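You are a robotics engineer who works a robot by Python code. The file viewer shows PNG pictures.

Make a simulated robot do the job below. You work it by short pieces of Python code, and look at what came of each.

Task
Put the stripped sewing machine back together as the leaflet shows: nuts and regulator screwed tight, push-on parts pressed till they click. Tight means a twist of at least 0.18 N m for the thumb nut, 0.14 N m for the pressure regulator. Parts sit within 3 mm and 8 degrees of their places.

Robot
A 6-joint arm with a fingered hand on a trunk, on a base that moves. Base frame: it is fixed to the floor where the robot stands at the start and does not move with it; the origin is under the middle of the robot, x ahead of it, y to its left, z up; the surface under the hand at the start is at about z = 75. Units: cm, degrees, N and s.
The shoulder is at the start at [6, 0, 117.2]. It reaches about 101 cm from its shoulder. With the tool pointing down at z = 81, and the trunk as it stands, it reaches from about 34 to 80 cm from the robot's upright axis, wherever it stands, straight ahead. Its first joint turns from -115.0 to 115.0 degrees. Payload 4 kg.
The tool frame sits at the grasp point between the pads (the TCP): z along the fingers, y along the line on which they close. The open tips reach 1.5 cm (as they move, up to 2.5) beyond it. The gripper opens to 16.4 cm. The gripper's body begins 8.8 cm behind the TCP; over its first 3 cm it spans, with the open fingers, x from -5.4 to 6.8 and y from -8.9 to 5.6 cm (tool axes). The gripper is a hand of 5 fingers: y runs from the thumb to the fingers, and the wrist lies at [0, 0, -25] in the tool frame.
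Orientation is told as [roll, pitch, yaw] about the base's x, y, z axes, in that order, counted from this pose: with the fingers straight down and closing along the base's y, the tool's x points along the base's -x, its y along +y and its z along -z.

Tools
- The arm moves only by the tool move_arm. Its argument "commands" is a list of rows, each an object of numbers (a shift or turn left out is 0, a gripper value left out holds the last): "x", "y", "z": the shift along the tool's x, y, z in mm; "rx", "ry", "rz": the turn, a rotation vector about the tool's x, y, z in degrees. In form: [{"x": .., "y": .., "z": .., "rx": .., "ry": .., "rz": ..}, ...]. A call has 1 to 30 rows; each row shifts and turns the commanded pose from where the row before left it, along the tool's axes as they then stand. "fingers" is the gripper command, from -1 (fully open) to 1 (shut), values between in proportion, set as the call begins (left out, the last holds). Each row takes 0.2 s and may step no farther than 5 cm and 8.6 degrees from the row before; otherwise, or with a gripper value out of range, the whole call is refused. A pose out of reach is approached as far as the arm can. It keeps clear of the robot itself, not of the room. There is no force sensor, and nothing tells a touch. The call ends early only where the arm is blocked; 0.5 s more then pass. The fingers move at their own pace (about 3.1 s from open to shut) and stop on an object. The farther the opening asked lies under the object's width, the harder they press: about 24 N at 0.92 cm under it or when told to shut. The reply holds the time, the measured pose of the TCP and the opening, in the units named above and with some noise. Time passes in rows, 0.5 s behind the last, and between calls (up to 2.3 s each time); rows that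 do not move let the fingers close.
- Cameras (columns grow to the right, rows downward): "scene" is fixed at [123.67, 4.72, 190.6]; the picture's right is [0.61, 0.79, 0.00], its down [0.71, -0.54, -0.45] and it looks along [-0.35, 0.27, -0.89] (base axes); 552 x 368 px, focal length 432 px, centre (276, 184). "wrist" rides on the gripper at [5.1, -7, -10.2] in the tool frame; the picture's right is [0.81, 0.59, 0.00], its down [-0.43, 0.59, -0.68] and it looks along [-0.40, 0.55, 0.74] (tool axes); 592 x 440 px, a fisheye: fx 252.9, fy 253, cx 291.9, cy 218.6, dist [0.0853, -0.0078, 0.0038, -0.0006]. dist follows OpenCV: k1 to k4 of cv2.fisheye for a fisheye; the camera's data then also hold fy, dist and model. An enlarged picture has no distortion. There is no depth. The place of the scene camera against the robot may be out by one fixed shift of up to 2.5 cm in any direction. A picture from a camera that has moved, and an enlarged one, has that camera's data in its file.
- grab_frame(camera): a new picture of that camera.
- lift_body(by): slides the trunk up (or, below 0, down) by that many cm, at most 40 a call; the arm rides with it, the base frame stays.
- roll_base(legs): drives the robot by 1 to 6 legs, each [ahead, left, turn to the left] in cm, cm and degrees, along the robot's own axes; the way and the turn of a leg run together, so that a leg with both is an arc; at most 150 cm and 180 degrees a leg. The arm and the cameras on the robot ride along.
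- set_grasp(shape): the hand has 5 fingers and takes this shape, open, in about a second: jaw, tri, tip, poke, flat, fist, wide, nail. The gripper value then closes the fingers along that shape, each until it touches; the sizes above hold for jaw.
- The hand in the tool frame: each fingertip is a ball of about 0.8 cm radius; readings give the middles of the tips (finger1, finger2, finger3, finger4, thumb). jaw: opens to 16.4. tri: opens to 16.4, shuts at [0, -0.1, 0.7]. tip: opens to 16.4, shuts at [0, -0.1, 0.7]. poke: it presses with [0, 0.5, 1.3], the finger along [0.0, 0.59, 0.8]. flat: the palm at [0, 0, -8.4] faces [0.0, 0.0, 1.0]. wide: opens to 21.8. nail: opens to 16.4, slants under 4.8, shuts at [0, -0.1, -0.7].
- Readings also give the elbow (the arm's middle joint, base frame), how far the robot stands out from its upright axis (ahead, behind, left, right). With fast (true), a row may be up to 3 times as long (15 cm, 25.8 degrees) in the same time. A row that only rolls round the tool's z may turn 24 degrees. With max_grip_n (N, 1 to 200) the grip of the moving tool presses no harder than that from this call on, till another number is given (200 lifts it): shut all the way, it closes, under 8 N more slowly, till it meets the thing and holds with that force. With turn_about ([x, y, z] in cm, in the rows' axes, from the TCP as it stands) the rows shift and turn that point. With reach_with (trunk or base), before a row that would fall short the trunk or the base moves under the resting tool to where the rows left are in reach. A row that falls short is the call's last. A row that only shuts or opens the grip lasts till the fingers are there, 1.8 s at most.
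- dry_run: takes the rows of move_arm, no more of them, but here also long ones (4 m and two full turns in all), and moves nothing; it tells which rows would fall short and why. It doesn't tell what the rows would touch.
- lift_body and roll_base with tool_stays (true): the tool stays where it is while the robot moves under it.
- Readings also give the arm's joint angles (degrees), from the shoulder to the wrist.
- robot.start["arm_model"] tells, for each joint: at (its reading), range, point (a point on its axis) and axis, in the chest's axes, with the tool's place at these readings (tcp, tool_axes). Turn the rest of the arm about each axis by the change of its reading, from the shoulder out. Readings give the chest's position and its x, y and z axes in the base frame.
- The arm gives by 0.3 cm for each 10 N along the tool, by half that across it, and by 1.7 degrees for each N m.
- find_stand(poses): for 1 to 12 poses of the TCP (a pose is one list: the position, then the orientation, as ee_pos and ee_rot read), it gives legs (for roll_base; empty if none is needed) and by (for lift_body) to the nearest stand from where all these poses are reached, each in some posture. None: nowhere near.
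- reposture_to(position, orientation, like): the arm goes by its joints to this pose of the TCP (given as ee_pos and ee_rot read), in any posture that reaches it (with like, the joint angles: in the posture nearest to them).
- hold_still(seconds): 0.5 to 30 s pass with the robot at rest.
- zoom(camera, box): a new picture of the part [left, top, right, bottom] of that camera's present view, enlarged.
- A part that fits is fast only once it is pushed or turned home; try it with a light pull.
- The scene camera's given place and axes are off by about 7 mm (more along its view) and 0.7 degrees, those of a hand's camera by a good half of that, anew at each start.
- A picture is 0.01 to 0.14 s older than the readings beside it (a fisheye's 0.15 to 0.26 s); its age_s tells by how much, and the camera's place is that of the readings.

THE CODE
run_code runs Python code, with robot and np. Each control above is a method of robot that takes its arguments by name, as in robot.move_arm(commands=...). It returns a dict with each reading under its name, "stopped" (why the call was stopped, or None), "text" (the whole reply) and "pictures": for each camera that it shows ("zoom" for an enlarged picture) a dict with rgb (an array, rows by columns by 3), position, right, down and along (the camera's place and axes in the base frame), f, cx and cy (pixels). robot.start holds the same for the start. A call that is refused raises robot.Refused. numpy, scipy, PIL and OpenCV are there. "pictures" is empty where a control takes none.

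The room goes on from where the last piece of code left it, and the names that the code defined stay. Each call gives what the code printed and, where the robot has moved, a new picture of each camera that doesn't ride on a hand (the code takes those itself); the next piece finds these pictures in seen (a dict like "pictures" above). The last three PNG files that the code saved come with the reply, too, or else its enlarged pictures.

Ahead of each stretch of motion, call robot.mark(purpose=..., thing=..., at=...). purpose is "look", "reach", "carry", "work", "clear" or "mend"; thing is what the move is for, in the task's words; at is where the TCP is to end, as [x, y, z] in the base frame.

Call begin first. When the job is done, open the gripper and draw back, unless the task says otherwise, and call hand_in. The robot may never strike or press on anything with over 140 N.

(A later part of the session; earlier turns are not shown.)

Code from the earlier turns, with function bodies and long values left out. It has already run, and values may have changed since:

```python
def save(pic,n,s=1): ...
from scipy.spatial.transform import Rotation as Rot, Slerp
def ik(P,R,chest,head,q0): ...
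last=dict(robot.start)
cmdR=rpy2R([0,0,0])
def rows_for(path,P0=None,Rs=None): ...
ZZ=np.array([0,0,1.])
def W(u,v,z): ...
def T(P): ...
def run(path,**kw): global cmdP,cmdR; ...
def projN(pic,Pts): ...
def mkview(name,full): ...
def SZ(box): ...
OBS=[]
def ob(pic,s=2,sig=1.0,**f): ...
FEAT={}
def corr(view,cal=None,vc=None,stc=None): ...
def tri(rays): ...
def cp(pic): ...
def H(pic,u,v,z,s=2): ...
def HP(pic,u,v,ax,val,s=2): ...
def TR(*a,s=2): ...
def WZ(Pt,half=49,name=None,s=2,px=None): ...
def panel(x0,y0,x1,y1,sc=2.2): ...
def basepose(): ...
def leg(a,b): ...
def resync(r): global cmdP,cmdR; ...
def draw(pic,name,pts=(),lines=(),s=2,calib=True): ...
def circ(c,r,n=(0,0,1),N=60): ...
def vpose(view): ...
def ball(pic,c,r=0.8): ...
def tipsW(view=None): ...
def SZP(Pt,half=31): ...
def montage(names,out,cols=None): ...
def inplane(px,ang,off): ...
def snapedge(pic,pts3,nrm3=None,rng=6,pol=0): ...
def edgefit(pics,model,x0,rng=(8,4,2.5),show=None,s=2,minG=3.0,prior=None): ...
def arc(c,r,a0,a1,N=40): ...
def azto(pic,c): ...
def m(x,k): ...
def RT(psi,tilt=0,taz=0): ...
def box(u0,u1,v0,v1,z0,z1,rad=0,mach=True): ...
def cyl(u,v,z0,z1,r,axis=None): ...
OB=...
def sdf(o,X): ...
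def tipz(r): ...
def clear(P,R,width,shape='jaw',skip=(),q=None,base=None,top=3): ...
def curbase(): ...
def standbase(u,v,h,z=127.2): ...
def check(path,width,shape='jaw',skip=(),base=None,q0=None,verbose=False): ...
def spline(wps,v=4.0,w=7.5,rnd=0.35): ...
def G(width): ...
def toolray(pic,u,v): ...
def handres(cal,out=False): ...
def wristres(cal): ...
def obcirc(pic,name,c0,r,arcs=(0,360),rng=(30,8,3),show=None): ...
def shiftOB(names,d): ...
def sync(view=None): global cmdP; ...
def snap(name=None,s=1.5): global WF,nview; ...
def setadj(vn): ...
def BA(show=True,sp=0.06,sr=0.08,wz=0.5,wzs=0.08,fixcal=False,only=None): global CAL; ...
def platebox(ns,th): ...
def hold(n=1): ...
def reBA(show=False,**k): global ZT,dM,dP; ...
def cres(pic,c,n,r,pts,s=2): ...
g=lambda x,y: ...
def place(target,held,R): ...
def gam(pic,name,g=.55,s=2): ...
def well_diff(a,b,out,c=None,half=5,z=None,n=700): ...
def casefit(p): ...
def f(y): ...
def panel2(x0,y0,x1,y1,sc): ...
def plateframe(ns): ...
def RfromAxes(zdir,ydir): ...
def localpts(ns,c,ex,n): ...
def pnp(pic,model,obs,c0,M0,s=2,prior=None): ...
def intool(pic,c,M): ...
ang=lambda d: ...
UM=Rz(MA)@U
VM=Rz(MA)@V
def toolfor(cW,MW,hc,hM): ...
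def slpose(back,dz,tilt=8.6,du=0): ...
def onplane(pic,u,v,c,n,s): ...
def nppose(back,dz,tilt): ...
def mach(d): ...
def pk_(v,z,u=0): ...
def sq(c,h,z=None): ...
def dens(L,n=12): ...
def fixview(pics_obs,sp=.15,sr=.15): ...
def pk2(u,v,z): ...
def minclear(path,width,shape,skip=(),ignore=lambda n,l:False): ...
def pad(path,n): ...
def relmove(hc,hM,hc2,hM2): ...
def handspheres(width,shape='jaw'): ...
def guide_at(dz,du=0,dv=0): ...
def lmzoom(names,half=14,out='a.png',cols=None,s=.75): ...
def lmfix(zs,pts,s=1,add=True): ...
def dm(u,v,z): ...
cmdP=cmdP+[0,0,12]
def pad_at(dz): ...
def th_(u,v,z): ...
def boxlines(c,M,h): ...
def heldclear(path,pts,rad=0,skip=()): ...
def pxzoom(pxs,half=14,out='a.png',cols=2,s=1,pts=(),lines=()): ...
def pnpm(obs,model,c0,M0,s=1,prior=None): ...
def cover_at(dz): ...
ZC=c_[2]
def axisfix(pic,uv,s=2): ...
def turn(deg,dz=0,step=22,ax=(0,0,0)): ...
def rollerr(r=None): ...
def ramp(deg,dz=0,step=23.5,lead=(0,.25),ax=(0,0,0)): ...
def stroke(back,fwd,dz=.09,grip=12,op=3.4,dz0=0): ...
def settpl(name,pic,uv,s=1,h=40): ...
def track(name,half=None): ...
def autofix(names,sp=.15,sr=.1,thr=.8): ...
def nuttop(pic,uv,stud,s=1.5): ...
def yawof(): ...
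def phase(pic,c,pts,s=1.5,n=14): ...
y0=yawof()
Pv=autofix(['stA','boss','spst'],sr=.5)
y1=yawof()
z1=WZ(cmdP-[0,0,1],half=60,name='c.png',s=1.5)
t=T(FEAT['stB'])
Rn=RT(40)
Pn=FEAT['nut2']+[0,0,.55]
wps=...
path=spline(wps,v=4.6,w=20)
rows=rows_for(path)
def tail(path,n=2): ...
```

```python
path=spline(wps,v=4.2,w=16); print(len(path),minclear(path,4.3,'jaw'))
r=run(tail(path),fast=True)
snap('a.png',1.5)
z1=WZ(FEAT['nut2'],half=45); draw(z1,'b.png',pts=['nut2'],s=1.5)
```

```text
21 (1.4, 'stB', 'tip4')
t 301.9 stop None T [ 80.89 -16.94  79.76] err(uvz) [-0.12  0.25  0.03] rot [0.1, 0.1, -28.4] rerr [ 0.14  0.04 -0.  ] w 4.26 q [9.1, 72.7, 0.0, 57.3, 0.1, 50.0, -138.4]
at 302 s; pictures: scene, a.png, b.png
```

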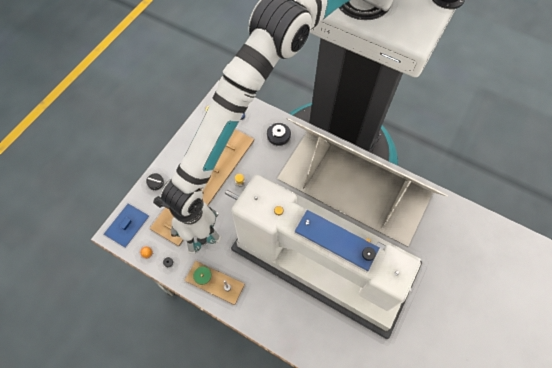

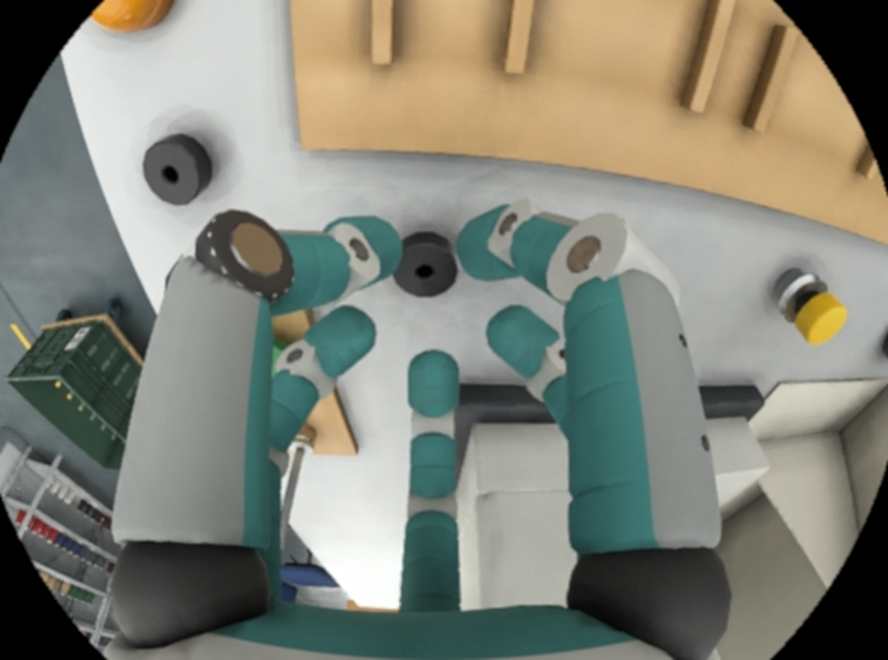

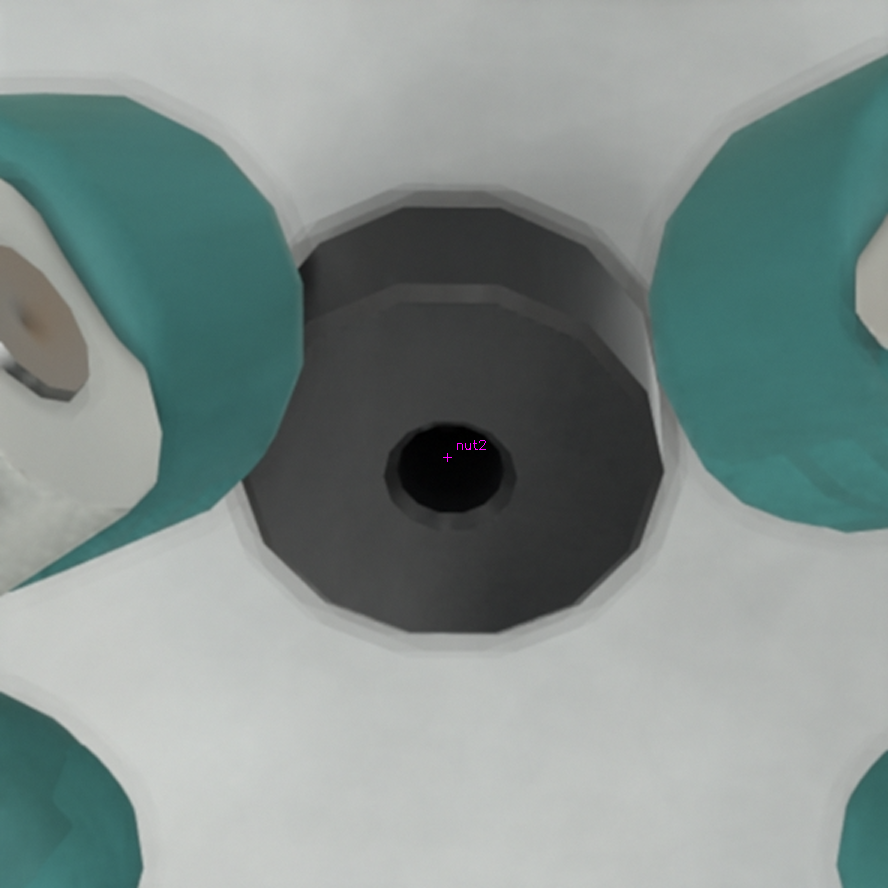

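```python
for n,o in OB.items(): print(n,o)
print()
for n in ['nut2','nut3','gst','stA','stB','stR','boss','spst']:
    for k in FEAT:
        if k.startswith(n): print(k,T(FEAT[k]))
print([ (o[0],o[1]) for o in OBS if o[0].startswith('n')])
print(last['joint angles'],last['chest position'],WF['view'],T(cmdP))
save(WF,'w.png',1.5); save(z1,'z1.png',1.5)
```

```text
yl', array([85.32, 24.37, 97.15]), array([[-0.38,  0.  ,  0.93],
       [ 0.93,  0.  ,  0.38],
       [ 0.  ,  1.  ,  0.  ]]), 2.45, 0.5)
foot ('box', array([120.84,  40.4 ,  88.01]), array([[ 0.92, -0.38,  0.  ],
       [ 0.38,  0.92,  0.  ],
       [ 0.  ,  0.  ,  1.  ]]), array([0.9, 2.8, 3.1]), 0)
fillet ('box', array([99.57, 30.02, 92.39]), array([[ 0.92, -0.38,  0.  ],
       [ 0.38,  0.92,  0.  ],
       [ 0.  ,  0.  ,  1.  ]]), array([1.5, 3. , 2. ]), 0)
gstud ('cyl', array([108.73,  44.98,  82.  ]), array([[1., 0., 0.],
       [0., 1., 0.],
       [0., 0., 1.]]), 0.8549999999999969, 0.35)
gpin ('cyl', array([106.16,  43.96,  81.48]), array([[1., 0., 0.],
       [0., 1., 0.],
       [0., 0., 1.]]), 0.3299999999999983, 0.3)
tstud ('box', array([113.6 ,  39.8 ,  97.99]), array([[ 0.92, -0.38,  0.  ],
       [ 0.38,  0.92,  0.  ],
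       [ 0.  ,  0.  ,  1.  ]]), array([0.45, 0.7 , 0.5 ]), 0)
dshaft ('box', array([90.81, 32.86, 90.84]), array([[ 0.92, -0.38,  0.  ],
       [ 0.38,  0.92,  0.  ],
       [ 0.  ,  0.  ,  1.  ]]), array([0.5 , 0.95, 0.45]), 0)
leaf ('box', array([94.37, 60.81, 87.94]), array([[ 0.92,  0.19,  0.33],
       [ 0.38, -0.47, -0.8 ],
       [ 0.  ,  0.86, -0.51]]), array([20.95, 15.14,  0.3 ]), 0)
gusA0 ('box', array([83.87, 53.09, 76.54]), array([[ 0.92, -0.38,  0.  ],
       [ 0.38,  0.92,  0.  ],
       [ 0.  ,  0.  ,  1.  ]]), array([0.2 , 7.5 , 1.95]), 0)
gusA1 ('box', array([84.04, 52.67, 78.49]), array([[ 0.92, -0.38,  0.  ],
       [ 0.38,  0.92,  0.  ],
       [ 0.  ,  0.  ,  1.  ]]), array([0.2 , 5.75, 3.9 ]), 0)
gusA2 ('box', array([84.21, 52.25, 80.44]), array([[ 0.92, -0.38,  0.  ],
       [ 0.38,  0.92,  0.  ],
       [ 0.  ,  0.  ,  1.  ]]), array([0.2 , 4.  , 5.85]), 0)
gusA3 ('box', array([84.37, 51.83, 82.39]), array([[ 0.92, -0.38,  0.  ],
       [ 0.38,  0.92,  0.  ],
       [ 0.  ,  0.  ,  1.  ]]), array([0.2 , 2.25, 7.8 ]), 0)
gusA4 ('box', array([84.54, 51.41, 84.34]), array([[ 0.92, -0.38,  0.  ],
       [ 0.38,  0.92,  0.  ],
       [ 0.  ,  0.  ,  1.  ]]), array([0.2 , 0.5 , 9.75]), 0)
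gusB0 ('box', array([106.91,  62.56,  76.54]), array([[ 0.92, -0.38,  0.  ],
       [ 0.38,  0.92,  0.  ],
       [ 0.  ,  0.  ,  1.  ]]), array([0.2 , 7.5 , 1.95]), 0)
gusB1 ('box', array([107.07,  62.14,  78.49]), array([[ 0.92, -0.38,  0.  ],
       [ 0.38,  0.92,  0.  ],
       [ 0.  ,  0.  ,  1.  ]]), array([0.2 , 5.75, 3.9 ]), 0)
gusB2 ('box', array([107.24,  61.72,  80.44]), array([[ 0.92, -0.38,  0.  ],
       [ 0.38,  0.92,  0.  ],
       [ 0.  ,  0.  ,  1.  ]]), array([0.2 , 4.  , 5.85]), 0)
gusB3 ('box', array([107.4 ,  61.3 ,  82.39]), array([[ 0.92, -0.38,  0.  ],
       [ 0.38,  0.92,  0.  ],
       [ 0.  ,  0.  ,  1.  ]]), array([0.2 , 2.25, 7.8 ]), 0)
gusB4 ('box', array([107.57,  60.88,  84.34]), array([[ 0.92, -0.38,  0.  ],
       [ 0.38,  0.92,  0.  ],
       [ 0.  ,  0.  ,  1.  ]]), array([0.2 , 0.5 , 9.75]), 0)
p_wheel ('cyl', array([67.53, 51.88, 75.91]), array([[1., 0., 0.],
       [0., 1., 0.],
       [0., 0., 1.]]), 0.990000000000002, 3.75)
p_hub ('cyl', array([67.53, 51.88, 76.56]), array([[1., 0., 0.],
       [0., 1., 0.],
       [0., 0., 1.]]), 1.6400000000000006, 2.0)
p_cap ('cyl', array([54.39, 46.76, 75.65]), array([[1., 0., 0.],
       [0., 1., 0.],
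       [0., 0., 1.]]), 0.75, 1.5)
p_spool ('cyl', array([46.12, 46.17, 77.65]), array([[1., 0., 0.],
       [0., 1., 0.],
       [0., 0., 1.]]), 2.75, 1.7)
p_reg ('cyl', array([47.81, 39.74, 76.3 ]), array([[1., 0., 0.],
       [0., 1., 0.],
       [0., 0., 1.]]), 1.3999999999999986, 1.4)
p_ten ('cyl', array([73.5 , 32.71, 76.75]), array([[1., 0., 0.],
       [0., 1., 0.],
       [0., 0., 1.]]), 1.8500000000000014, 1.5)
p_nut2 ('cyl', array([81.65, 13.9 , 75.68]), array([[1., 0., 0.],
       [0., 1., 0.],
       [0., 0., 1.]]), 0.7749999999999986, 1.3)
p_nut3 ('cyl', array([81.45,  3.2 , 75.68]), array([[1., 0., 0.],
       [0., 1., 0.],
       [0., 0., 1.]]), 0.7749999999999986, 1.3)
p_dial ('cyl', array([58.37, 13.06, 75.95]), array([[1., 0., 0.],
       [0., 1., 0.],
       [0., 0., 1.]]), 1.0499999999999972, 2.4)
p_orange ('cyl', array([75.49,  0.26, 76.05]), array([[1., 0., 0.],
       [0., 1., 0.],
       [0., 0., 1.]]), 1.1499999999999986, 1.6)
p_pin ('cyl', array([96.81, 12.14, 78.8 ]), array([[1., 0., 0.],
       [0., 1., 0.],
       [0., 0., 1.]]), 3.8999999999999986, 0.9)
p_felt ('cyl', array([90.19,  8.77, 76.55]), array([[1., 0., 0.],
       [0., 1., 0.],
       [0., 0., 1.]]), 1.6499999999999986, 2.4)
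p_rack ('box', array([66.6 , 25.57, 75.33]), array([[ 0.93, -0.37,  0.  ],
       [ 0.37,  0.93,  0.  ],
       [ 0.  ,  0.  ,  1.  ]]), array([ 4.8 , 18.8 ,  0.41]), 0)
p_face ('box', array([64.68, -0.15, 75.9 ]), array([[ 0.93, -0.37,  0.  ],
       [ 0.37,  0.93,  0.  ],
       [ 0.  ,  0.  ,  1.  ]]), array([3.9, 5.4, 1. ]), 0)
guide ('box', array([108.63,  44.96,  81.44]), array([[ 0.93, -0.38,  0.  ],
       [ 0.38,  0.93,  0.  ],
       [ 0.  ,  0.  ,  1.  ]]), array([3.7, 1.2, 0.3]), 0)
guide2 ('box', array([111.5 ,  46.12,  81.94]), array([[ 0.93, -0.38,  0.  ],
       [ 0.38,  0.93,  0.  ],
       [ 0.  ,  0.  ,  1.  ]]), array([0.6, 2. , 0.8]), 0)
trayF ('box', array([108.41,  36.55, 103.53]), array([[ 0.93, -0.38,  0.  ],
       [ 0.38,  0.93,  0.  ],
       [ 0.  ,  0.  ,  1.  ]]), array([8.3 , 0.15, 0.62]), 0)
trayR ('box', array([110.36,  31.62, 103.53]), array([[ 0.93, -0.38,  0.  ],
       [ 0.38,  0.93,  0.  ],
       [ 0.  ,  0.  ,  1.  ]]), array([8.3 , 0.15, 0.62]), 0)
trayA ('box', array([101.74,  30.98, 103.53]), array([[ 0.93, -0.38,  0.  ],
       [ 0.38,  0.93,  0.  ],
       [ 0.  ,  0.  ,  1.  ]]), array([0.15, 2.8 , 0.62]), 0)
trayB ('box', array([116.98,  37.18, 103.53]), array([[ 0.93, -0.38,  0.  ],
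       [ 0.38,  0.93,  0.  ],
       [ 0.  ,  0.  ,  1.  ]]), array([0.15, 2.8 , 0.62]), 0)
pad ('box', array([109.36,  34.13, 103.43]), array([[ 0.93, -0.38,  0.  ],
       [ 0.38,  0.93,  0.  ],
       [ 0.  ,  0.  ,  1.  ]]), array([2.5 , 0.9 , 0.52]), 0)
cover ('box', array([109.38,  34.09, 104.54]), array([[ 0.93, -0.38,  0.  ],
       [ 0.38,  0.93,  0.  ],
       [ 0.  ,  0.  ,  1.  ]]), array([8.5 , 2.8 , 0.39]), 0)

nut2 [ 81.01 -17.18  76.38]
nut3 [ 76.9  -27.02  76.43]
gst [117.64   1.81  82.83]
stA [107.26  -8.61 106.04]
stB [121.23  -8.48 106.04]
stR [127.87  -8.42 104.36]
boss [100.34  -8.64 103.53]
spst [ 94.52  -8.67 103.8 ]
[('nh', 's'), ('nut1', 's'), ('np1', 's'), ('np2', 's'), ('np3', 's'), ('np4', 's'), ('nut2', 's'), ('nh', 'w0'), ('nut1', 'w0'), ('nut2', 'w0'), ('np1', 'w0'), ('np2', 'w0'), ('np3', 'w0'), ('np4', 'w0'), ('np2', 'w3'), ('np1', 'w3'), ('np3', 'w3'), ('np4', 'w3'), ('nh', 'w3'), ('nut1', 'w3'), ('nut2', 'w3'), ('nut3', 'w3'), ('nut3', 's'), ('nut3', 'w4'), ('nr1', 'w10'), ('nr2', 'w10'), ('nr3', 'w10'), ('nd1', 'w10'), ('nd2', 'w10'), ('nd3', 'w10'), ('nr1', 'w14'), ('nd1', 'w14'), ('nr1', 'w10'), ('nd1', 'w10'), ('nr1', 'w15'), ('nd1', 'w15'), ('nr1', 'w24'), ('nd1', 'w24'), ('nr1', 'w25'), ('nd1', 'w25'), ('nr1', 'w27'), ('nd1', 'w27'), ('np1', 'w28'), ('np2', 'w28'), ('np3', 'w28'), ('np4', 'w28'), ('nh', 'w28'), ('np2', 'w29'), ('nr1', 'w18'), ('nd1', 'w18'), ('nr4', 'w18'), ('nd4', 'w18'), ('nr2', 'w31'), ('nr3', 'w31'), ('nd2', 'w31'), ('nd3', 'w31'), ('nr2', 'w32'), ('nd2', 'w32'), ('nr1', 'w34'), ('nr4', 'w34'), ('nd4', 'w34'), ('nd1', 'w34'), ('nr2', 'w34'), ('nd2', 'w34'), ('nr3', 'w34'), ('np2', 'w35'), ('np3', 'w35'), ('np4', 'w35'), ('nh', 'w35'), ('nr4', 'w37'), ('nd4', 'w37'), ('nr3', 'w37'), ('nd3', 'w37'), ('nr2', 'w37'),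 ('nd2', 'w37'), ('nr4', 'w38'), ('nd4', 'w38'), ('nr1', 'w38'), ('nd1', 'w38'), ('nr2', 'w38'), ('nd2', 'w38'), ('nd1', 'w40'), ('nd2', 'w40'), ('nd3', 'w40'), ('nd4', 'w40'), ('nr2', 'w40'), ('nr3', 'w40'), ('nr1', 'w40'), ('nr4', 'w40'), ('nr1', 'w57'), ('nr1', 'w58'), ('nut1', 'w68'), ('nut3', 'w68'), ('nut1', 'w75'), ('nut2', 'w75')]
[9.1, 72.7, 0.0, 57.3, 0.1, 50.0, -138.4] [63.39, 86.04, 121.18] w94 [ 81.01 -17.18  79.73]
at 302 s; pictures: w.png, z1.png
```

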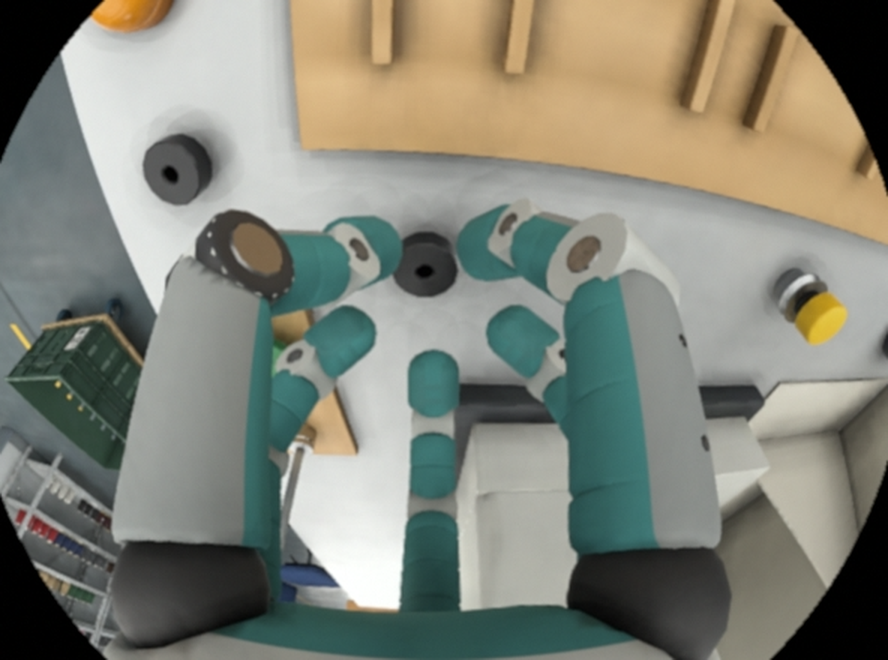

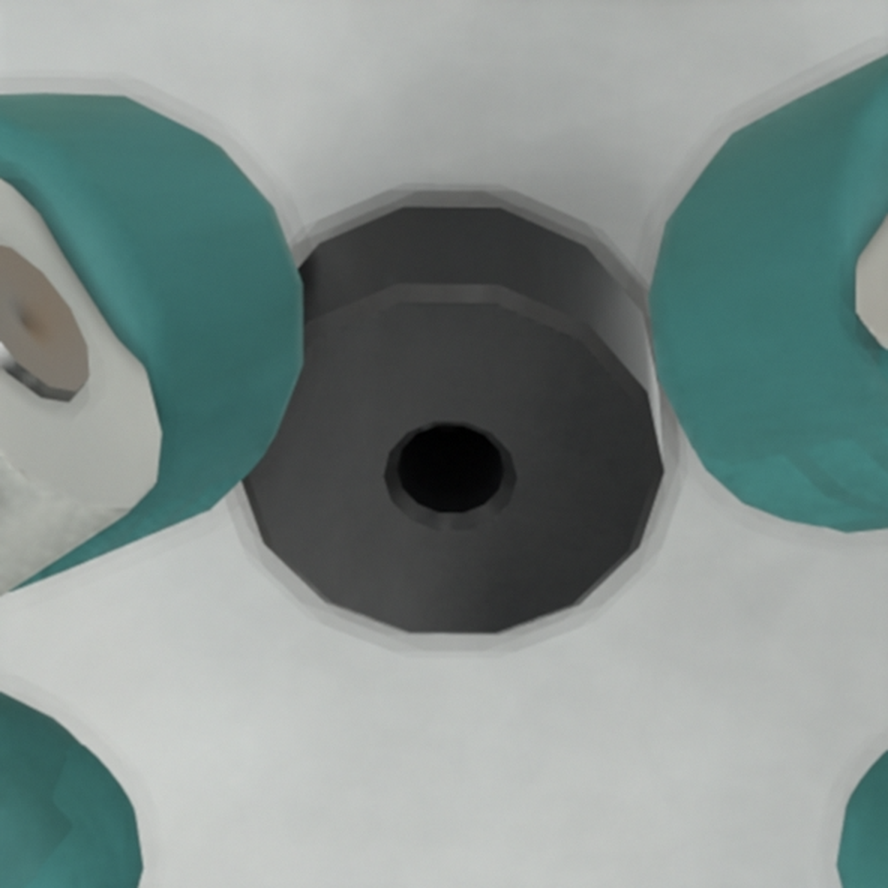

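```python
ob(z1,s=1.5,nut2=(451,475))
zs=pxzoom({'nut3':(172,172)},half=22,out='a.png',cols=1,s=1.5,pts=['nut3'])
BA(show=['nut2','nut3'],wz=0.95,wzs=.08)
print(T(onplane(z1,451,475,W(0,0,76.43),ZZ,1.5)), T(vpose(WF['view'])[0]))
```

```text
cost 118.0 cal [ 0.02  0.39  0.94  0.06  0.    0.01  0.45  1.35 -0.3  -0.13 -0.71 -0.39] sd wt [0.02 0.02 0.06] last view [-0.05 -0.02 -0.04 -0.01  0.03  0.  ]
nut2 [ 81.01 -17.15  76.43] s:0.2 w0:0.3 w3:0.3 w75:0.1 w94:0.1
nut3 [ 76.91 -27.01  76.44] w3:0.2 s:0.1 w4:0.1 w68:0.0
[ 81.02 -17.15  76.43] [ 80.85 -16.93  79.76]
at 302 s; pictures: a.png
```

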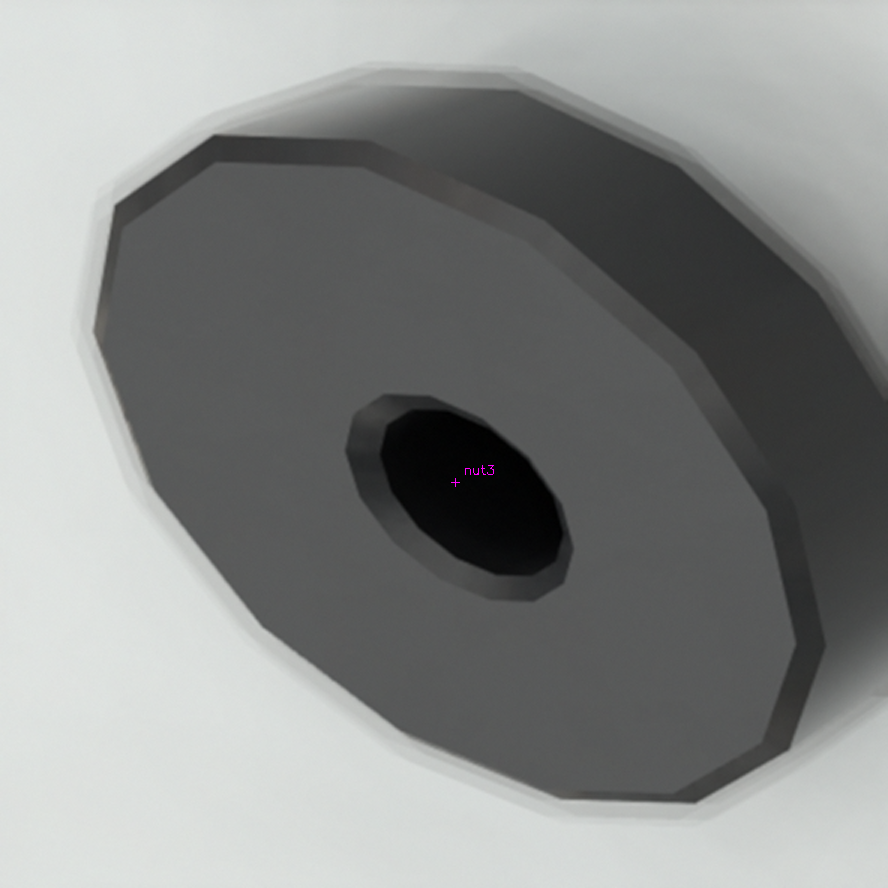

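```python
ob(zs['nut3'],s=1.5,nut3=(459,497)); sync()
Pg=FEAT['nut2']+ZZ*.55
robot.mark(purpose='reach',thing='thumb nut',at=[float(x) for x in Pg])
path=tail(spline([(Pg+ZZ*1.2,Rn),(Pg,Rn)],v=1.5))
check(path,4.26,skip=('p_nut2',))
r=run(path)
r=run(hold(),fingers=1,max_grip_n=12); print(r['fingertips'])
snap('w.png'); z1=WZ(FEAT['nut2'],half=40,name='z1.png',s=1.5)
```

```text
sync [-0.15  0.26  0.03]
ikerr 0.00 q end [   9.   77.    0.   53.   -0.   50. -138.] j6 [50. 50.] maxstep 3.0 [(0.3, 'table', 'nail'), (1.2, 'p_rack', 'f1'), (1.9, 'p_felt', 'f4'), (3.3, 'plate', 'f3')]
t 302.8 stop None T [ 81.02 -17.08  77.  ] err(uvz) [0.01 0.07 0.02] rot [0.1, 0.2, -28.4] rerr [ 0.18  0.13 -0.  ] w 4.26 q [9.0, 76.9, 0.0, 53.5, 0.1, 49.6, -138.2]
t 304.1 stop None T [ 81.02 -17.09  77.02] err(uvz) [0.01 0.07 0.04] rot [0.1, 0.1, -28.4] rerr [ 0.14  0.04 -0.  ] w 2.18 q [9.0, 76.8, 0.0, 53.6, 0.1, 49.6, -138.2]
[[1.76, -0.61, 0.73], [1.27, 1.56, 0.66], [-1.19, 1.55, 0.7], [-1.83, -0.64, 0.71], [0.0, -1.75, 0.68]]
at 304 s; pictures: scene, w.png, z1.png
```

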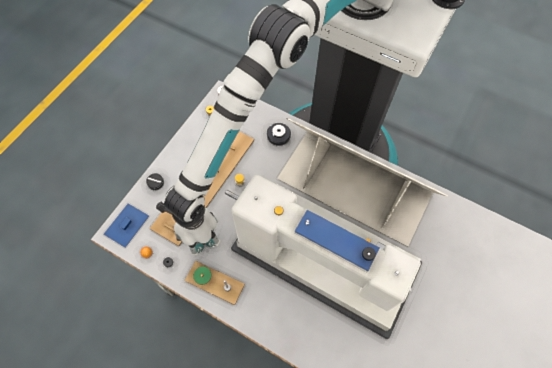

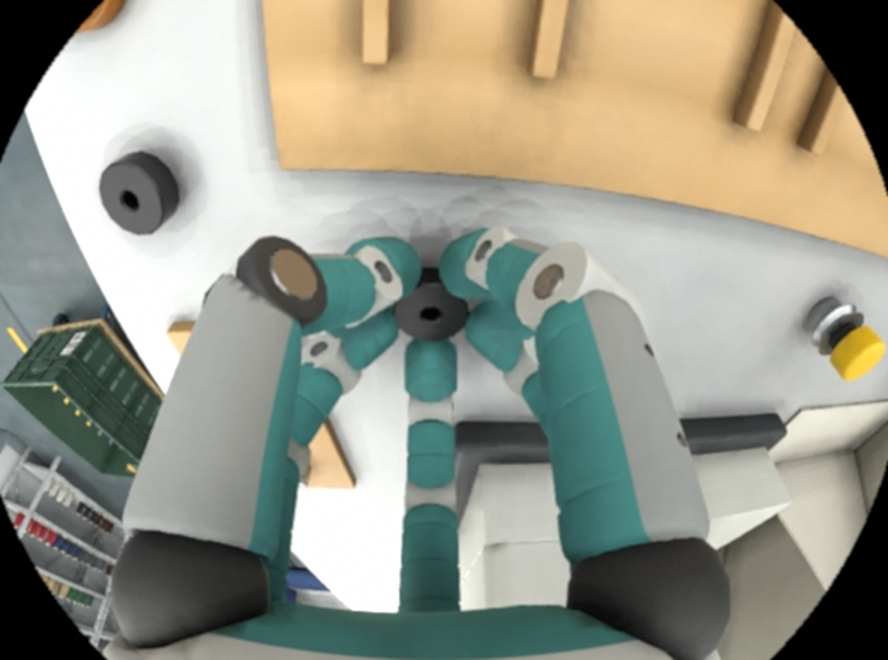

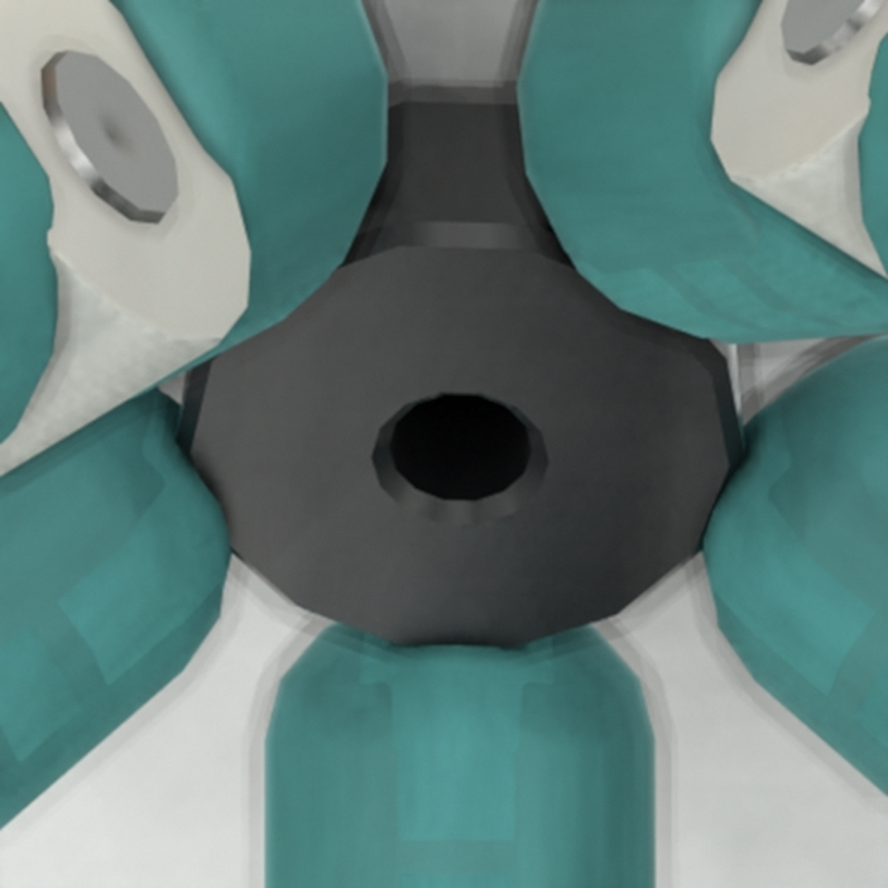

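```python
o,d,p,t=axisfix(z1,(460,458),1.5); print(o,d,p)
print('on z=.58',o+d*(.58-o[2])/d[2])
OB.pop('p_nut2',None)
S=FEAT['gst']
for n in ['pillar','arm','head','bed','shaft','foot','fillet','tstud','dshaft','plate']:
    if n in OB: o_=OB[n]; print(n,o_[0],T(o_[1]),o_[3],o_[4])
print(list(OB))
q=np.array(last['joint angles'])
for psi in range(70,-181,-15):
    P=np.array([S[0],S[1],84.15]); R=RT(psi); q,e=ik(P,R,*curbase(),q)
    print(psi,np.round(q),round(e,2),clear(P,R,2.2,'jaw',('gstud',),q,curbase(),4))
```

```text
[ 5.13 -6.63 -9.24] [-0.4   0.52  0.76] [0.02 0.02 0.54]
on z=.58 [0.   0.04 0.58]
pillar box [96.58 -8.58 90.09] [ 4.75  4.55 11.7 ] 1
arm box [112.13  -8.73  98.49] [11.3  3.   3.6] 0.7
head box [127.42  -8.12  96.56] [3.45 4.38 5.7 ] 0.8
bed box [112.53  -3.92  78.27] [22.1   9.8   2.88] 0
shaft cyl [88.3  -8.75 97.15] 2.45 0.5
foot box [127.22  -6.92  88.01] [0.9 2.8 3.1] 0
fillet box [103.63  -8.74  92.39] [1.5 3.  2. ] 0
tstud box [120.28  -4.82  97.99] [0.45 0.7  0.5 ] 0
dshaft box [96.53 -2.88 90.84] [0.5  0.95 0.45] 0
plate box [112.53  -3.82  75.44] [23.4  11.2   0.85] 0
['table', 'plate', 'bed', 'pillar', 'arm', 'head', 'tray', 'stA', 'stB', 'stR', 'spst', 'boss', 'shaft', 'foot', 'fillet', 'gstud', 'gpin', 'tstud', 'dshaft', 'leaf', 'gusA0', 'gusA1', 'gusA2', 'gusA3', 'gusA4', 'gusB0', 'gusB1', 'gusB2', 'gusB3', 'gusB4', 'p_wheel', 'p_hub', 'p_cap', 'p_spool', 'p_reg', 'p_ten', 'p_nut3', 'p_dial', 'p_orange', 'p_pin', 'p_felt', 'p_rack', 'p_face', 'guide', 'guide2', 'trayF', 'trayR', 'trayA', 'trayB', 'pad', 'cover']
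70 [ -28.   51.    0.   94.   -0.   34. -131.] 0.0 [(-0.3, 'arm', 'cam'), (0.2, 'guide2', 'f3'), (0.6, 'guide', 'nail'), (0.9, 'gpin', 'tip1')]
55 [ -28.   51.    0.   94.   -0.   34. -116.] 0.0 [(0.1, 'guide2', 'tip3'), (0.6, 'guide', 'nail'), (1.0, 'gpin', 'tip1'), (1.2, 'arm', 'palm')]
40 [ -28.   51.    0.   94.   -0.   34. -101.] 0.0 [(0.1, 'guide2', 'tip3'), (0.6, 'guide', 'nail'), (1.2, 'arm', 'palm'), (1.2, 'bed', 'nail')]
25 [-28.  51.   0.  94.  -0.  34. -86.] 0.0 [(0.1, 'guide2', 'tip3'), (0.6, 'guide', 'nail'), (1.1, 'gpin', 'tip5'), (1.2, 'arm', 'palm')]
10 [-28.  51.   0.  94.  -0.  34. -71.] 0.0 [(0.2, 'guide2', 'tip3'), (0.6, 'guide', 'nail'), (1.0, 'gpin', 'tip5'), (1.2, 'arm', 'palm')]
-5 [-28.  51.   0.  94.  -0.  34. -56.] 0.0 [(0.2, 'guide2', 'f2'), (0.6, 'guide', 'nail'), (0.9, 'gpin', 'tip5'), (1.2, 'arm', 'palm')]
-20 [-28.  51.   0.  94.  -0.  34. -41.] 0.0 [(0.1, 'guide2', 'tip2'), (0.6, 'guide', 'nail'), (1.1, 'gpin', 'tip5'), (1.2, 'arm', 'palm')]
-35 [-28.  51.   0.  94.  -0.  34. -26.] 0.0 [(0.1, 'guide2', 'tip2'), (0.6, 'guide', 'nail'), (1.2, 'arm', 'palm'), (1.2, 'bed', 'nail')]
-50 [-28.  51.   0.  94.  -0.  34. -11.] 0.0 [(0.1, 'guide2', 'tip2'), (0.6, 'guide', 'nail'), (1.1, 'gpin', 'tip4'), (1.2, 'arm', 'palm')]
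-65 [-28.  51.   0.  94.  -0.  34.   4.] 0.0 [(0.2, 'guide2', 'f2'), (0.6, 'guide', 'nail'), (0.9, 'gpin', 'tip4'), (1.2, 'arm', 'palm')]
-80 [-28.  51.   0.  94.  -0.  34.  19.] 0.0 [(0.2, 'guide2', 'f1'), (0.6, 'guide', 'nail'), (1.0, 'gpin', 'tip4'), (1.2, 'arm', 'palm')]
-95 [-28.  51.   0.  94.  -0.  34.  34.] 0.0 [(0.1, 'guide2', 'tip1'), (0.6, 'guide', 'nail'), (1.1, 'gpin', 'tip4'), (1.2, 'arm', 'palm')]
-110 [-28.  51.   0.  94.  -0.  34.  49.] 0.0 [(0.1, 'guide2', 'tip1'), (0.6, 'guide', 'nail'), (1.2, 'arm', 'palm'), (1.2, 'bed', 'nail')]
-125 [-28.  51.   0.  94.  -0.  34.  64.] 0.0 [(0.1, 'guide2', 'tip1'), (0.6, 'guide', 'nail'), (1.0, 'gpin', 'tip3'), (1.2, 'arm', 'palm')]
-140 [-28.  51.   0.  94.  -0.  34.  79.] 0.0 [(0.2, 'guide2', 'f1'), (0.6, 'guide', 'nail'), (0.9, 'gpin', 'tip3'), (1.2, 'arm', 'palm')]
-155 [-28.  51.   0.  94.  -0.  34.  94.] 0.0 [(0.2, 'guide2', 'tip5'), (0.6, 'guide', 'nail'), (0.8, 'head', 'cam'), (1.0, 'gpin', 'tip3')]
-170 [-28.  51.   0.  94.  -0.  34. 109.] 0.0 [(-1.4, 'head', 'cam'), (0.1, 'guide2', 'tip5'), (0.6, 'guide', 'nail'), (1.1, 'gpin', 'tip3')]
at 304 s; pictures: none, as the robot has not moved
```

```python
Rs_=RT(52); Ph=np.array([S[0],S[1],82.83+1.53+.55+1.3])
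wps=[(cmdP+ZZ*2.5,Rn),(W(78.2,-13,86),RT(38)),(W(78.2,2,88),RT(36)),(W(86,6.3,88),RT(36)),(W(110,6.3,88),RT(40)),(Ph+W(0,.5,1.2),Rs_),(Ph,Rs_)]
path=tail(spline(wps,v=4.5))
print(len(path)); check(path,2.2)
print(heldclear(path,[[0,0,2.1]],1.35))
```

```text
18
ikerr 0.00 q end [ -28.   49.    0.   95.   -0.   36. -113.] j6 [26. 50.] maxstep 11.0 [(0.9, 'tstud', 'palm'), (1.2, 'arm', 'palm'), (1.6, 'head', 'f4'), (1.9, 'guide2', 'nail')]
(-0.1, 'gstud')
at 304 s; pictures: none, as the robot has not moved
```

```python
robot.mark(purpose='carry',thing='thumb nut',at=[float(S[0]),float(S[1]),84.2])
r=run(path); print(r['fingertips'])
snap('w.png'); z1=WZ(Ph-ZZ*1.6,half=45,name='z1.png',s=1.5); draw(z1,'z1.png',pts=['gst'],s=1.5)
draw(WF,'w.png',pts=[k for k in FEAT if k[:2] in('nr','nd','gs','gp')],s=1.5)
print([k for k in FEAT])
```

```text
t 308.2 stop None T [117.83   1.78  86.23] err(uvz) [ 0.19 -0.03  0.02] rot [-0.1, 0.3, -16.4] rerr [-0.01  0.32  0.  ] w 2.18 q [-28.1, 48.4, 0.0, 95.4, -0.1, 36.3, -113.0]
[[1.75, -0.53, 0.58], [1.14, 1.55, 0.58], [-1.1, 1.61, 0.67], [-1.82, -0.52, 0.62], [0.0, -1.77, 0.63]]
['bcap', 'bob', 'boss', 'case', 'cv1', 'cv2', 'dl1', 'dl2', 'fp1', 'fp3', 'fp4', 'g1', 'g2', 'nh', 'np1', 'np2', 'np3', 'np4', 'nut1', 'nut2', 'ov1', 'ov2', 'reg', 'sl1', 'sl2', 'sl3', 'sl4', 'spool', 'stA', 'stB', 'stR', 'tc1', 'tr1', 'tr2', 'tr4', 'wheel', 'd2', 'd3', 'd4', 'felt', 'fp2', 'nut3', 'spst', 'tc2', 'ten', 'gpin', 'gst', 'wl1', 'wl1i', 'wl2', 'nd1', 'nr1', 'wl2i', 'cvA', 'cvB', 'gf1', 'gf2', 'gf3', 'gf4', 'nd2', 'nd3', 'nr2', 'nr3', 'wl3', 'wl4', 'nd4', 'nr4', 'gb2', 'gb3', 'gb4', 'gf4b', 'rp1b', 'rp3', 'rp4', 'rp4b', 'rp1', 'rp2', 'hA1', 'hA2', 'hB3', 'hB3i', 'hA1i', 'hA2i', 'hA3', 'hA3i', 'cvC', 'cvD', 'trA1', 'CA', 'CB', 'CC', 'CD', 'pinC', 'pinT']
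at 308 s; pictures: scene, z1.png, w.png
```

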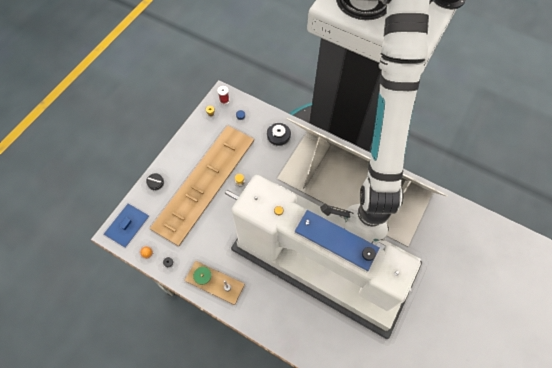

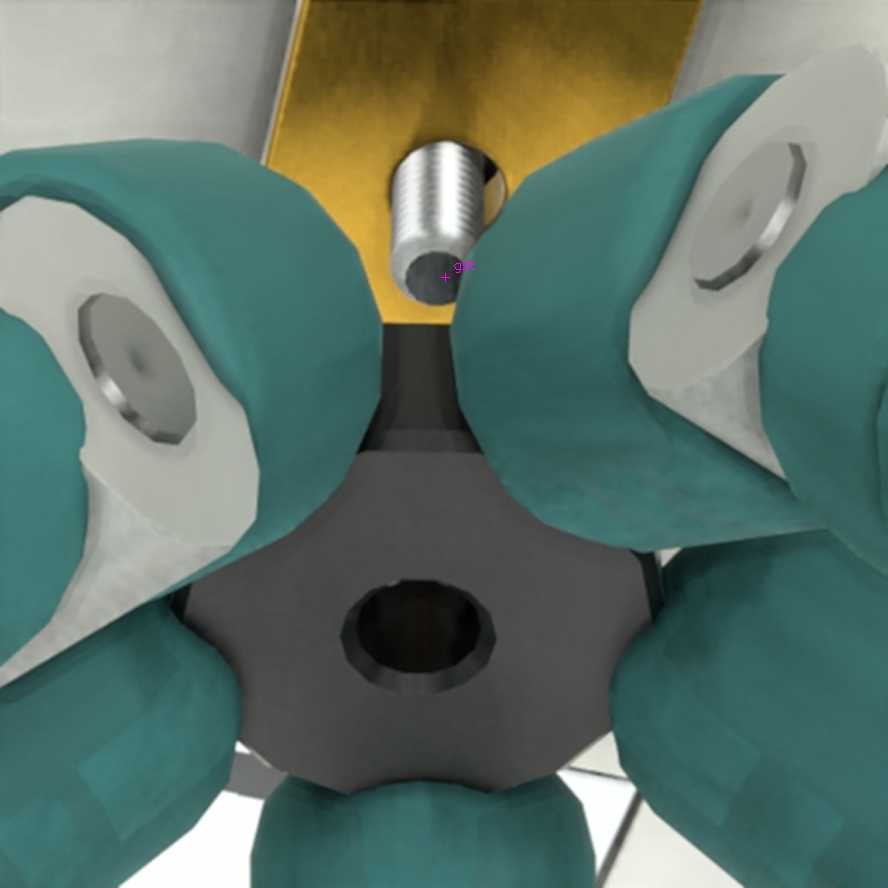

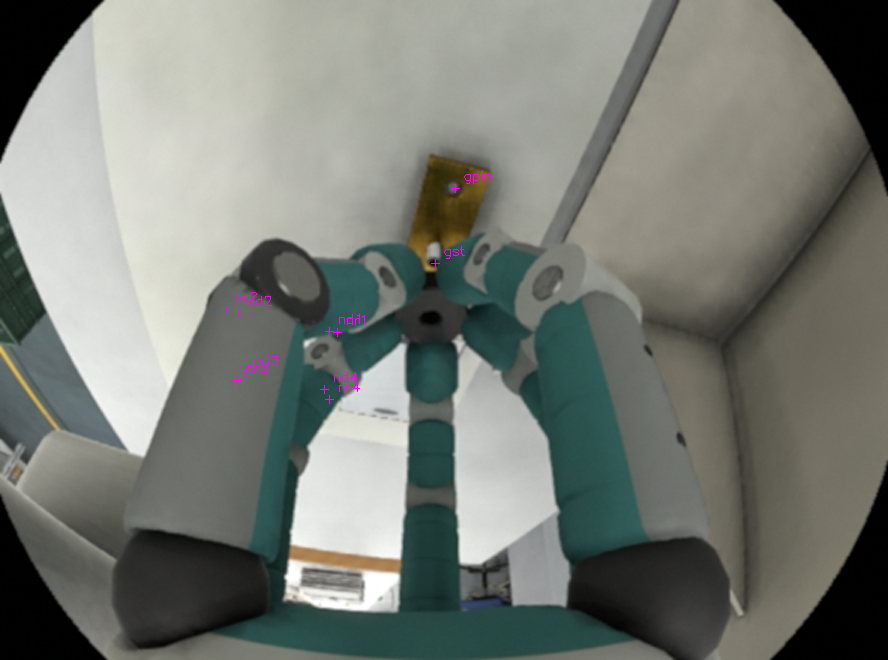

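```python
o,d,p,t=axisfix(z1,(418,636),1.5); print('nut on axis',p,'on z=.5',o+d*(.5-o[2])/d[2])
z2=WZ(FEAT['gpin'],half=14,name='z2.png',s=1); draw(z2,'z2.png',pts=['gpin'],s=1)
fixview([(z1,{'gst':(435*2/1.5,278*2/1.5)})])
Pv,Rv=vpose(WF['view']); print(T(Pv),'stud in tool',Rv.T@(S-Pv),'tilt',np.degrees(Rot.from_matrix(Rv@cmdR.T).as_rotvec()))
```

```text
nut on axis [0.02 0.02 0.37] on z=.5 [-0.05  0.11  0.5 ]
fix [-0.02  0.06 -0.  ] [0.01 0.01 0.01] res mm [0.02]
[117.91   1.78  86.25] stud in tool [ 0.22 -0.14  3.42] tilt [ 0.07  0.21 -0.02]
at 308 s; pictures: z2.png
```

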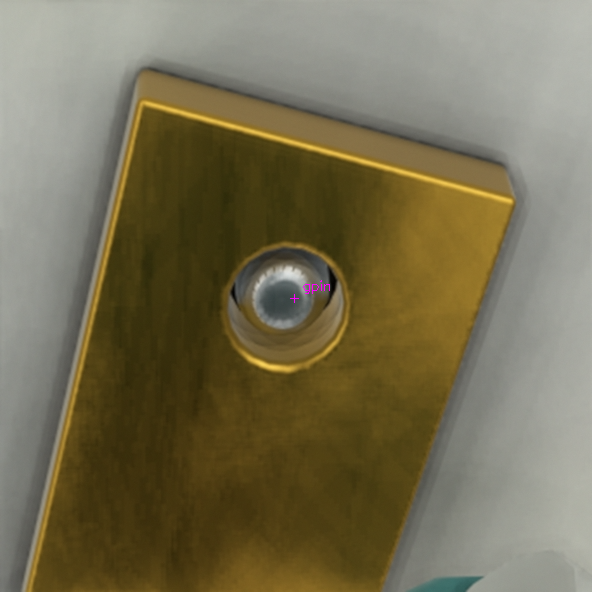

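```python
for k in ['gf1','gf2','gf3','gf4']: print(k,T(FEAT[k]))
for z,wd in [(84.0,2.2),(84.1,2.2),(84.2,3.2),(84.4,3.2),(84.6,3.2),(84.4,3.4)]:
    pth=[(np.array([S[0],S[1],z]),RT(ps)) for ps in range(56,-150,-4)]
    print(z,wd,minclear(pth,wd,'jaw',skip=('gstud',)),minclear(pth,wd,'jaw',skip=('gstud','guide2','guide')))
for ps in (62,60,58,56,-146,-150,-152,-155): print(ps,clear(np.array([S[0],S[1],84.3]),RT(ps),2.2,'jaw',('gstud','guide2','guide','gpin','bed')))
```

```text
gf1 [60.52  4.51 76.52]
gf2 [60.47  3.38 76.52]
gf3 [56.54  3.58 76.51]
gf4 [56.6   4.71 76.47]
84.0 2.2 (-0.1, 'guide2', 'tip3') (0.8, 'gpin', 'tip5')
84.1 2.2 (0.0, 'guide2', 'tip3') (0.9, 'gpin', 'tip5')
84.2 3.2 (-0.0, 'guide2', 'tip3') (0.6, 'gpin', 'nail')
84.4 3.2 (0.0, 'guide2', 'nail') (0.8, 'gpin', 'nail')
84.6 3.2 (0.1, 'guide2', 'nail') (1.0, 'gpin', 'nail')
84.4 3.4 (-0.1, 'guide2', 'nail') (0.8, 'gpin', 'nail')
62 [(0.8, 'arm', 'cam'), (1.6, 'head', 'f4'), (2.0, 'tstud', 'palm')]
60 [(1.1, 'arm', 'cam'), (1.7, 'head', 'f4'), (2.0, 'tstud', 'palm')]
58 [(1.2, 'arm', 'palm'), (1.7, 'head', 'f4'), (2.0, 'tstud', 'palm')]
56 [(1.2, 'arm', 'palm'), (1.8, 'head', 'f4'), (2.0, 'tstud', 'palm')]
-146 [(1.2, 'arm', 'palm'), (1.6, 'head', 'f1'), (2.0, 'tstud', 'palm')]
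-150 [(1.2, 'arm', 'palm'), (1.6, 'head', 'cam'), (2.0, 'tstud', 'palm')]
-152 [(1.2, 'arm', 'palm'), (1.3, 'head', 'cam'), (2.0, 'tstud', 'palm')]
-155 [(0.8, 'head', 'cam'), (1.2, 'arm', 'palm'), (2.0, 'tstud', 'palm')]
at 308 s; pictures: none, as the robot has not moved
```

```python
sync()
Rs_=RT(60); Pg=np.array([S[0],S[1],84.03])
path=tail(spline([(Pg+ZZ*1.3,RT(57)),(Pg,Rs_)],v=.7,w=4))
check(path,2.2,skip=('gstud',))
r=run(path); print(r['fingertips'])
snap('w.png'); z1=WZ(Pg-ZZ*.5,half=45,name='z1.png',s=1.5)
z2=WZ(FEAT['gpin'],half=14,name='z2.png',s=1); draw(z2,'z2.png',pts=['gpin'],s=1)
```

```text
sync [ 0.27 -0.03  0.04]
ikerr 0.00 q end [ -28.   51.    0.   94.   -0.   34. -121.] j6 [34. 36.] maxstep 3.0 [(0.1, 'guide2', 'f3'), (0.5, 'guide', 'nail'), (0.9, 'gpin', 'tip1'), (0.9, 'tstud', 'palm')]
t 309.6 stop None T [117.66   1.75  84.24] err(uvz) [ 0.01 -0.06  0.21] rot [-0.2, 0.2, -8.8] rerr [-0.17  0.23 -0.4 ] w 2.17 q [-27.9, 50.8, 0.0, 94.8, -0.3, 34.3, -120.7]
[[1.75, -0.53, 0.58], [1.14, 1.55, 0.58], [-1.1, 1.61, 0.67], [-1.82, -0.52, 0.62], [0.0, -1.77, 0.63]]
at 310 s; pictures: scene, w.png, z1.png, z2.png
```

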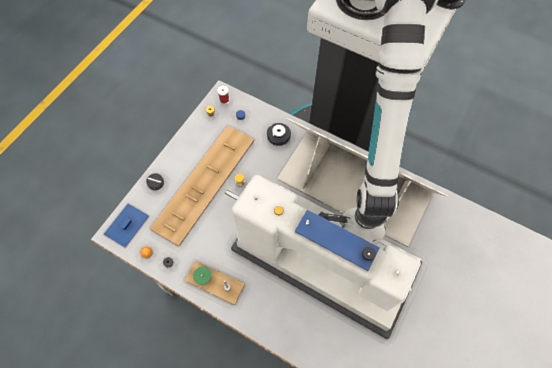

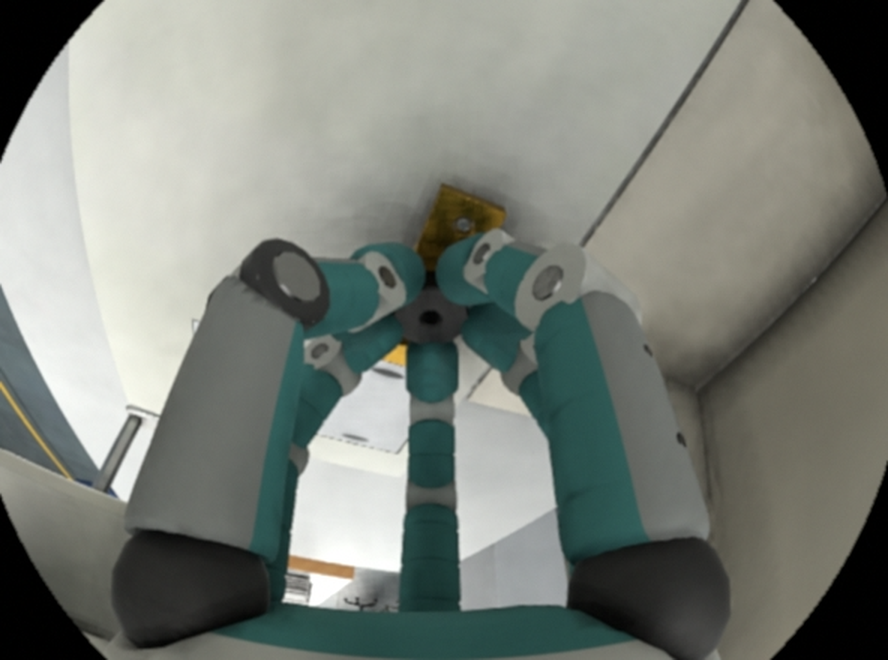

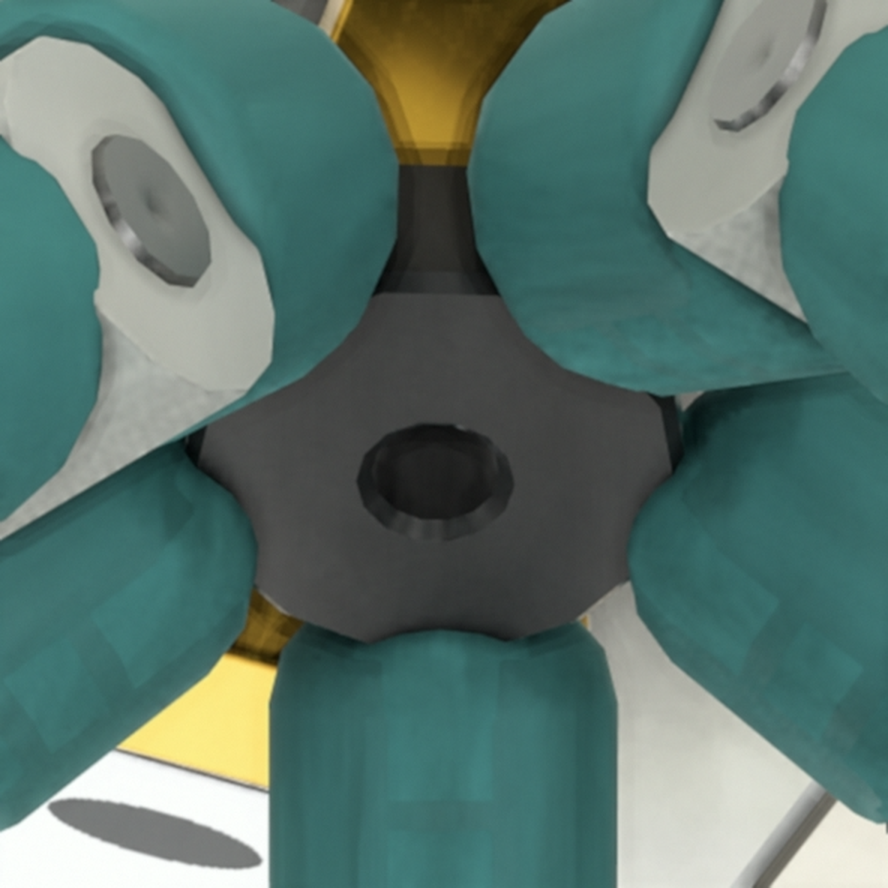

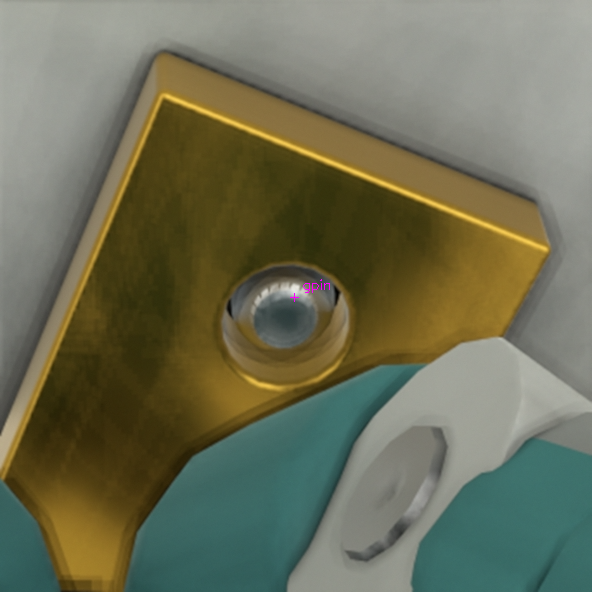

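```python
robot.mark(purpose='work',thing='thumb nut',at=[float(S[0]),float(S[1]),84.15])
r=run(ramp(204,-.07)); print(r['fingertips'],rollerr())
snap('w.png'); z1=WZ(Pg-ZZ*.5,half=45,name='z1.png',s=1.5)
```

```text
t 312.3 stop None T [117.74   1.79  84.1 ] err(uvz) [ 0.1  -0.02  0.  ] rot [0.0, 0.0, 147.1] rerr [ 0.   0.  -0.5] w 2.12 q [-27.8, 50.8, 0.0, 95.0, 0.2, 34.1, 83.0]
[[1.78, -0.53, 0.66], [1.14, 1.55, 0.58], [-1.1, 1.61, 0.67], [-1.82, -0.52, 0.62], [0.0, -1.77, 0.63]] 0.500000000000016
at 312 s; pictures: scene, w.png, z1.png
```

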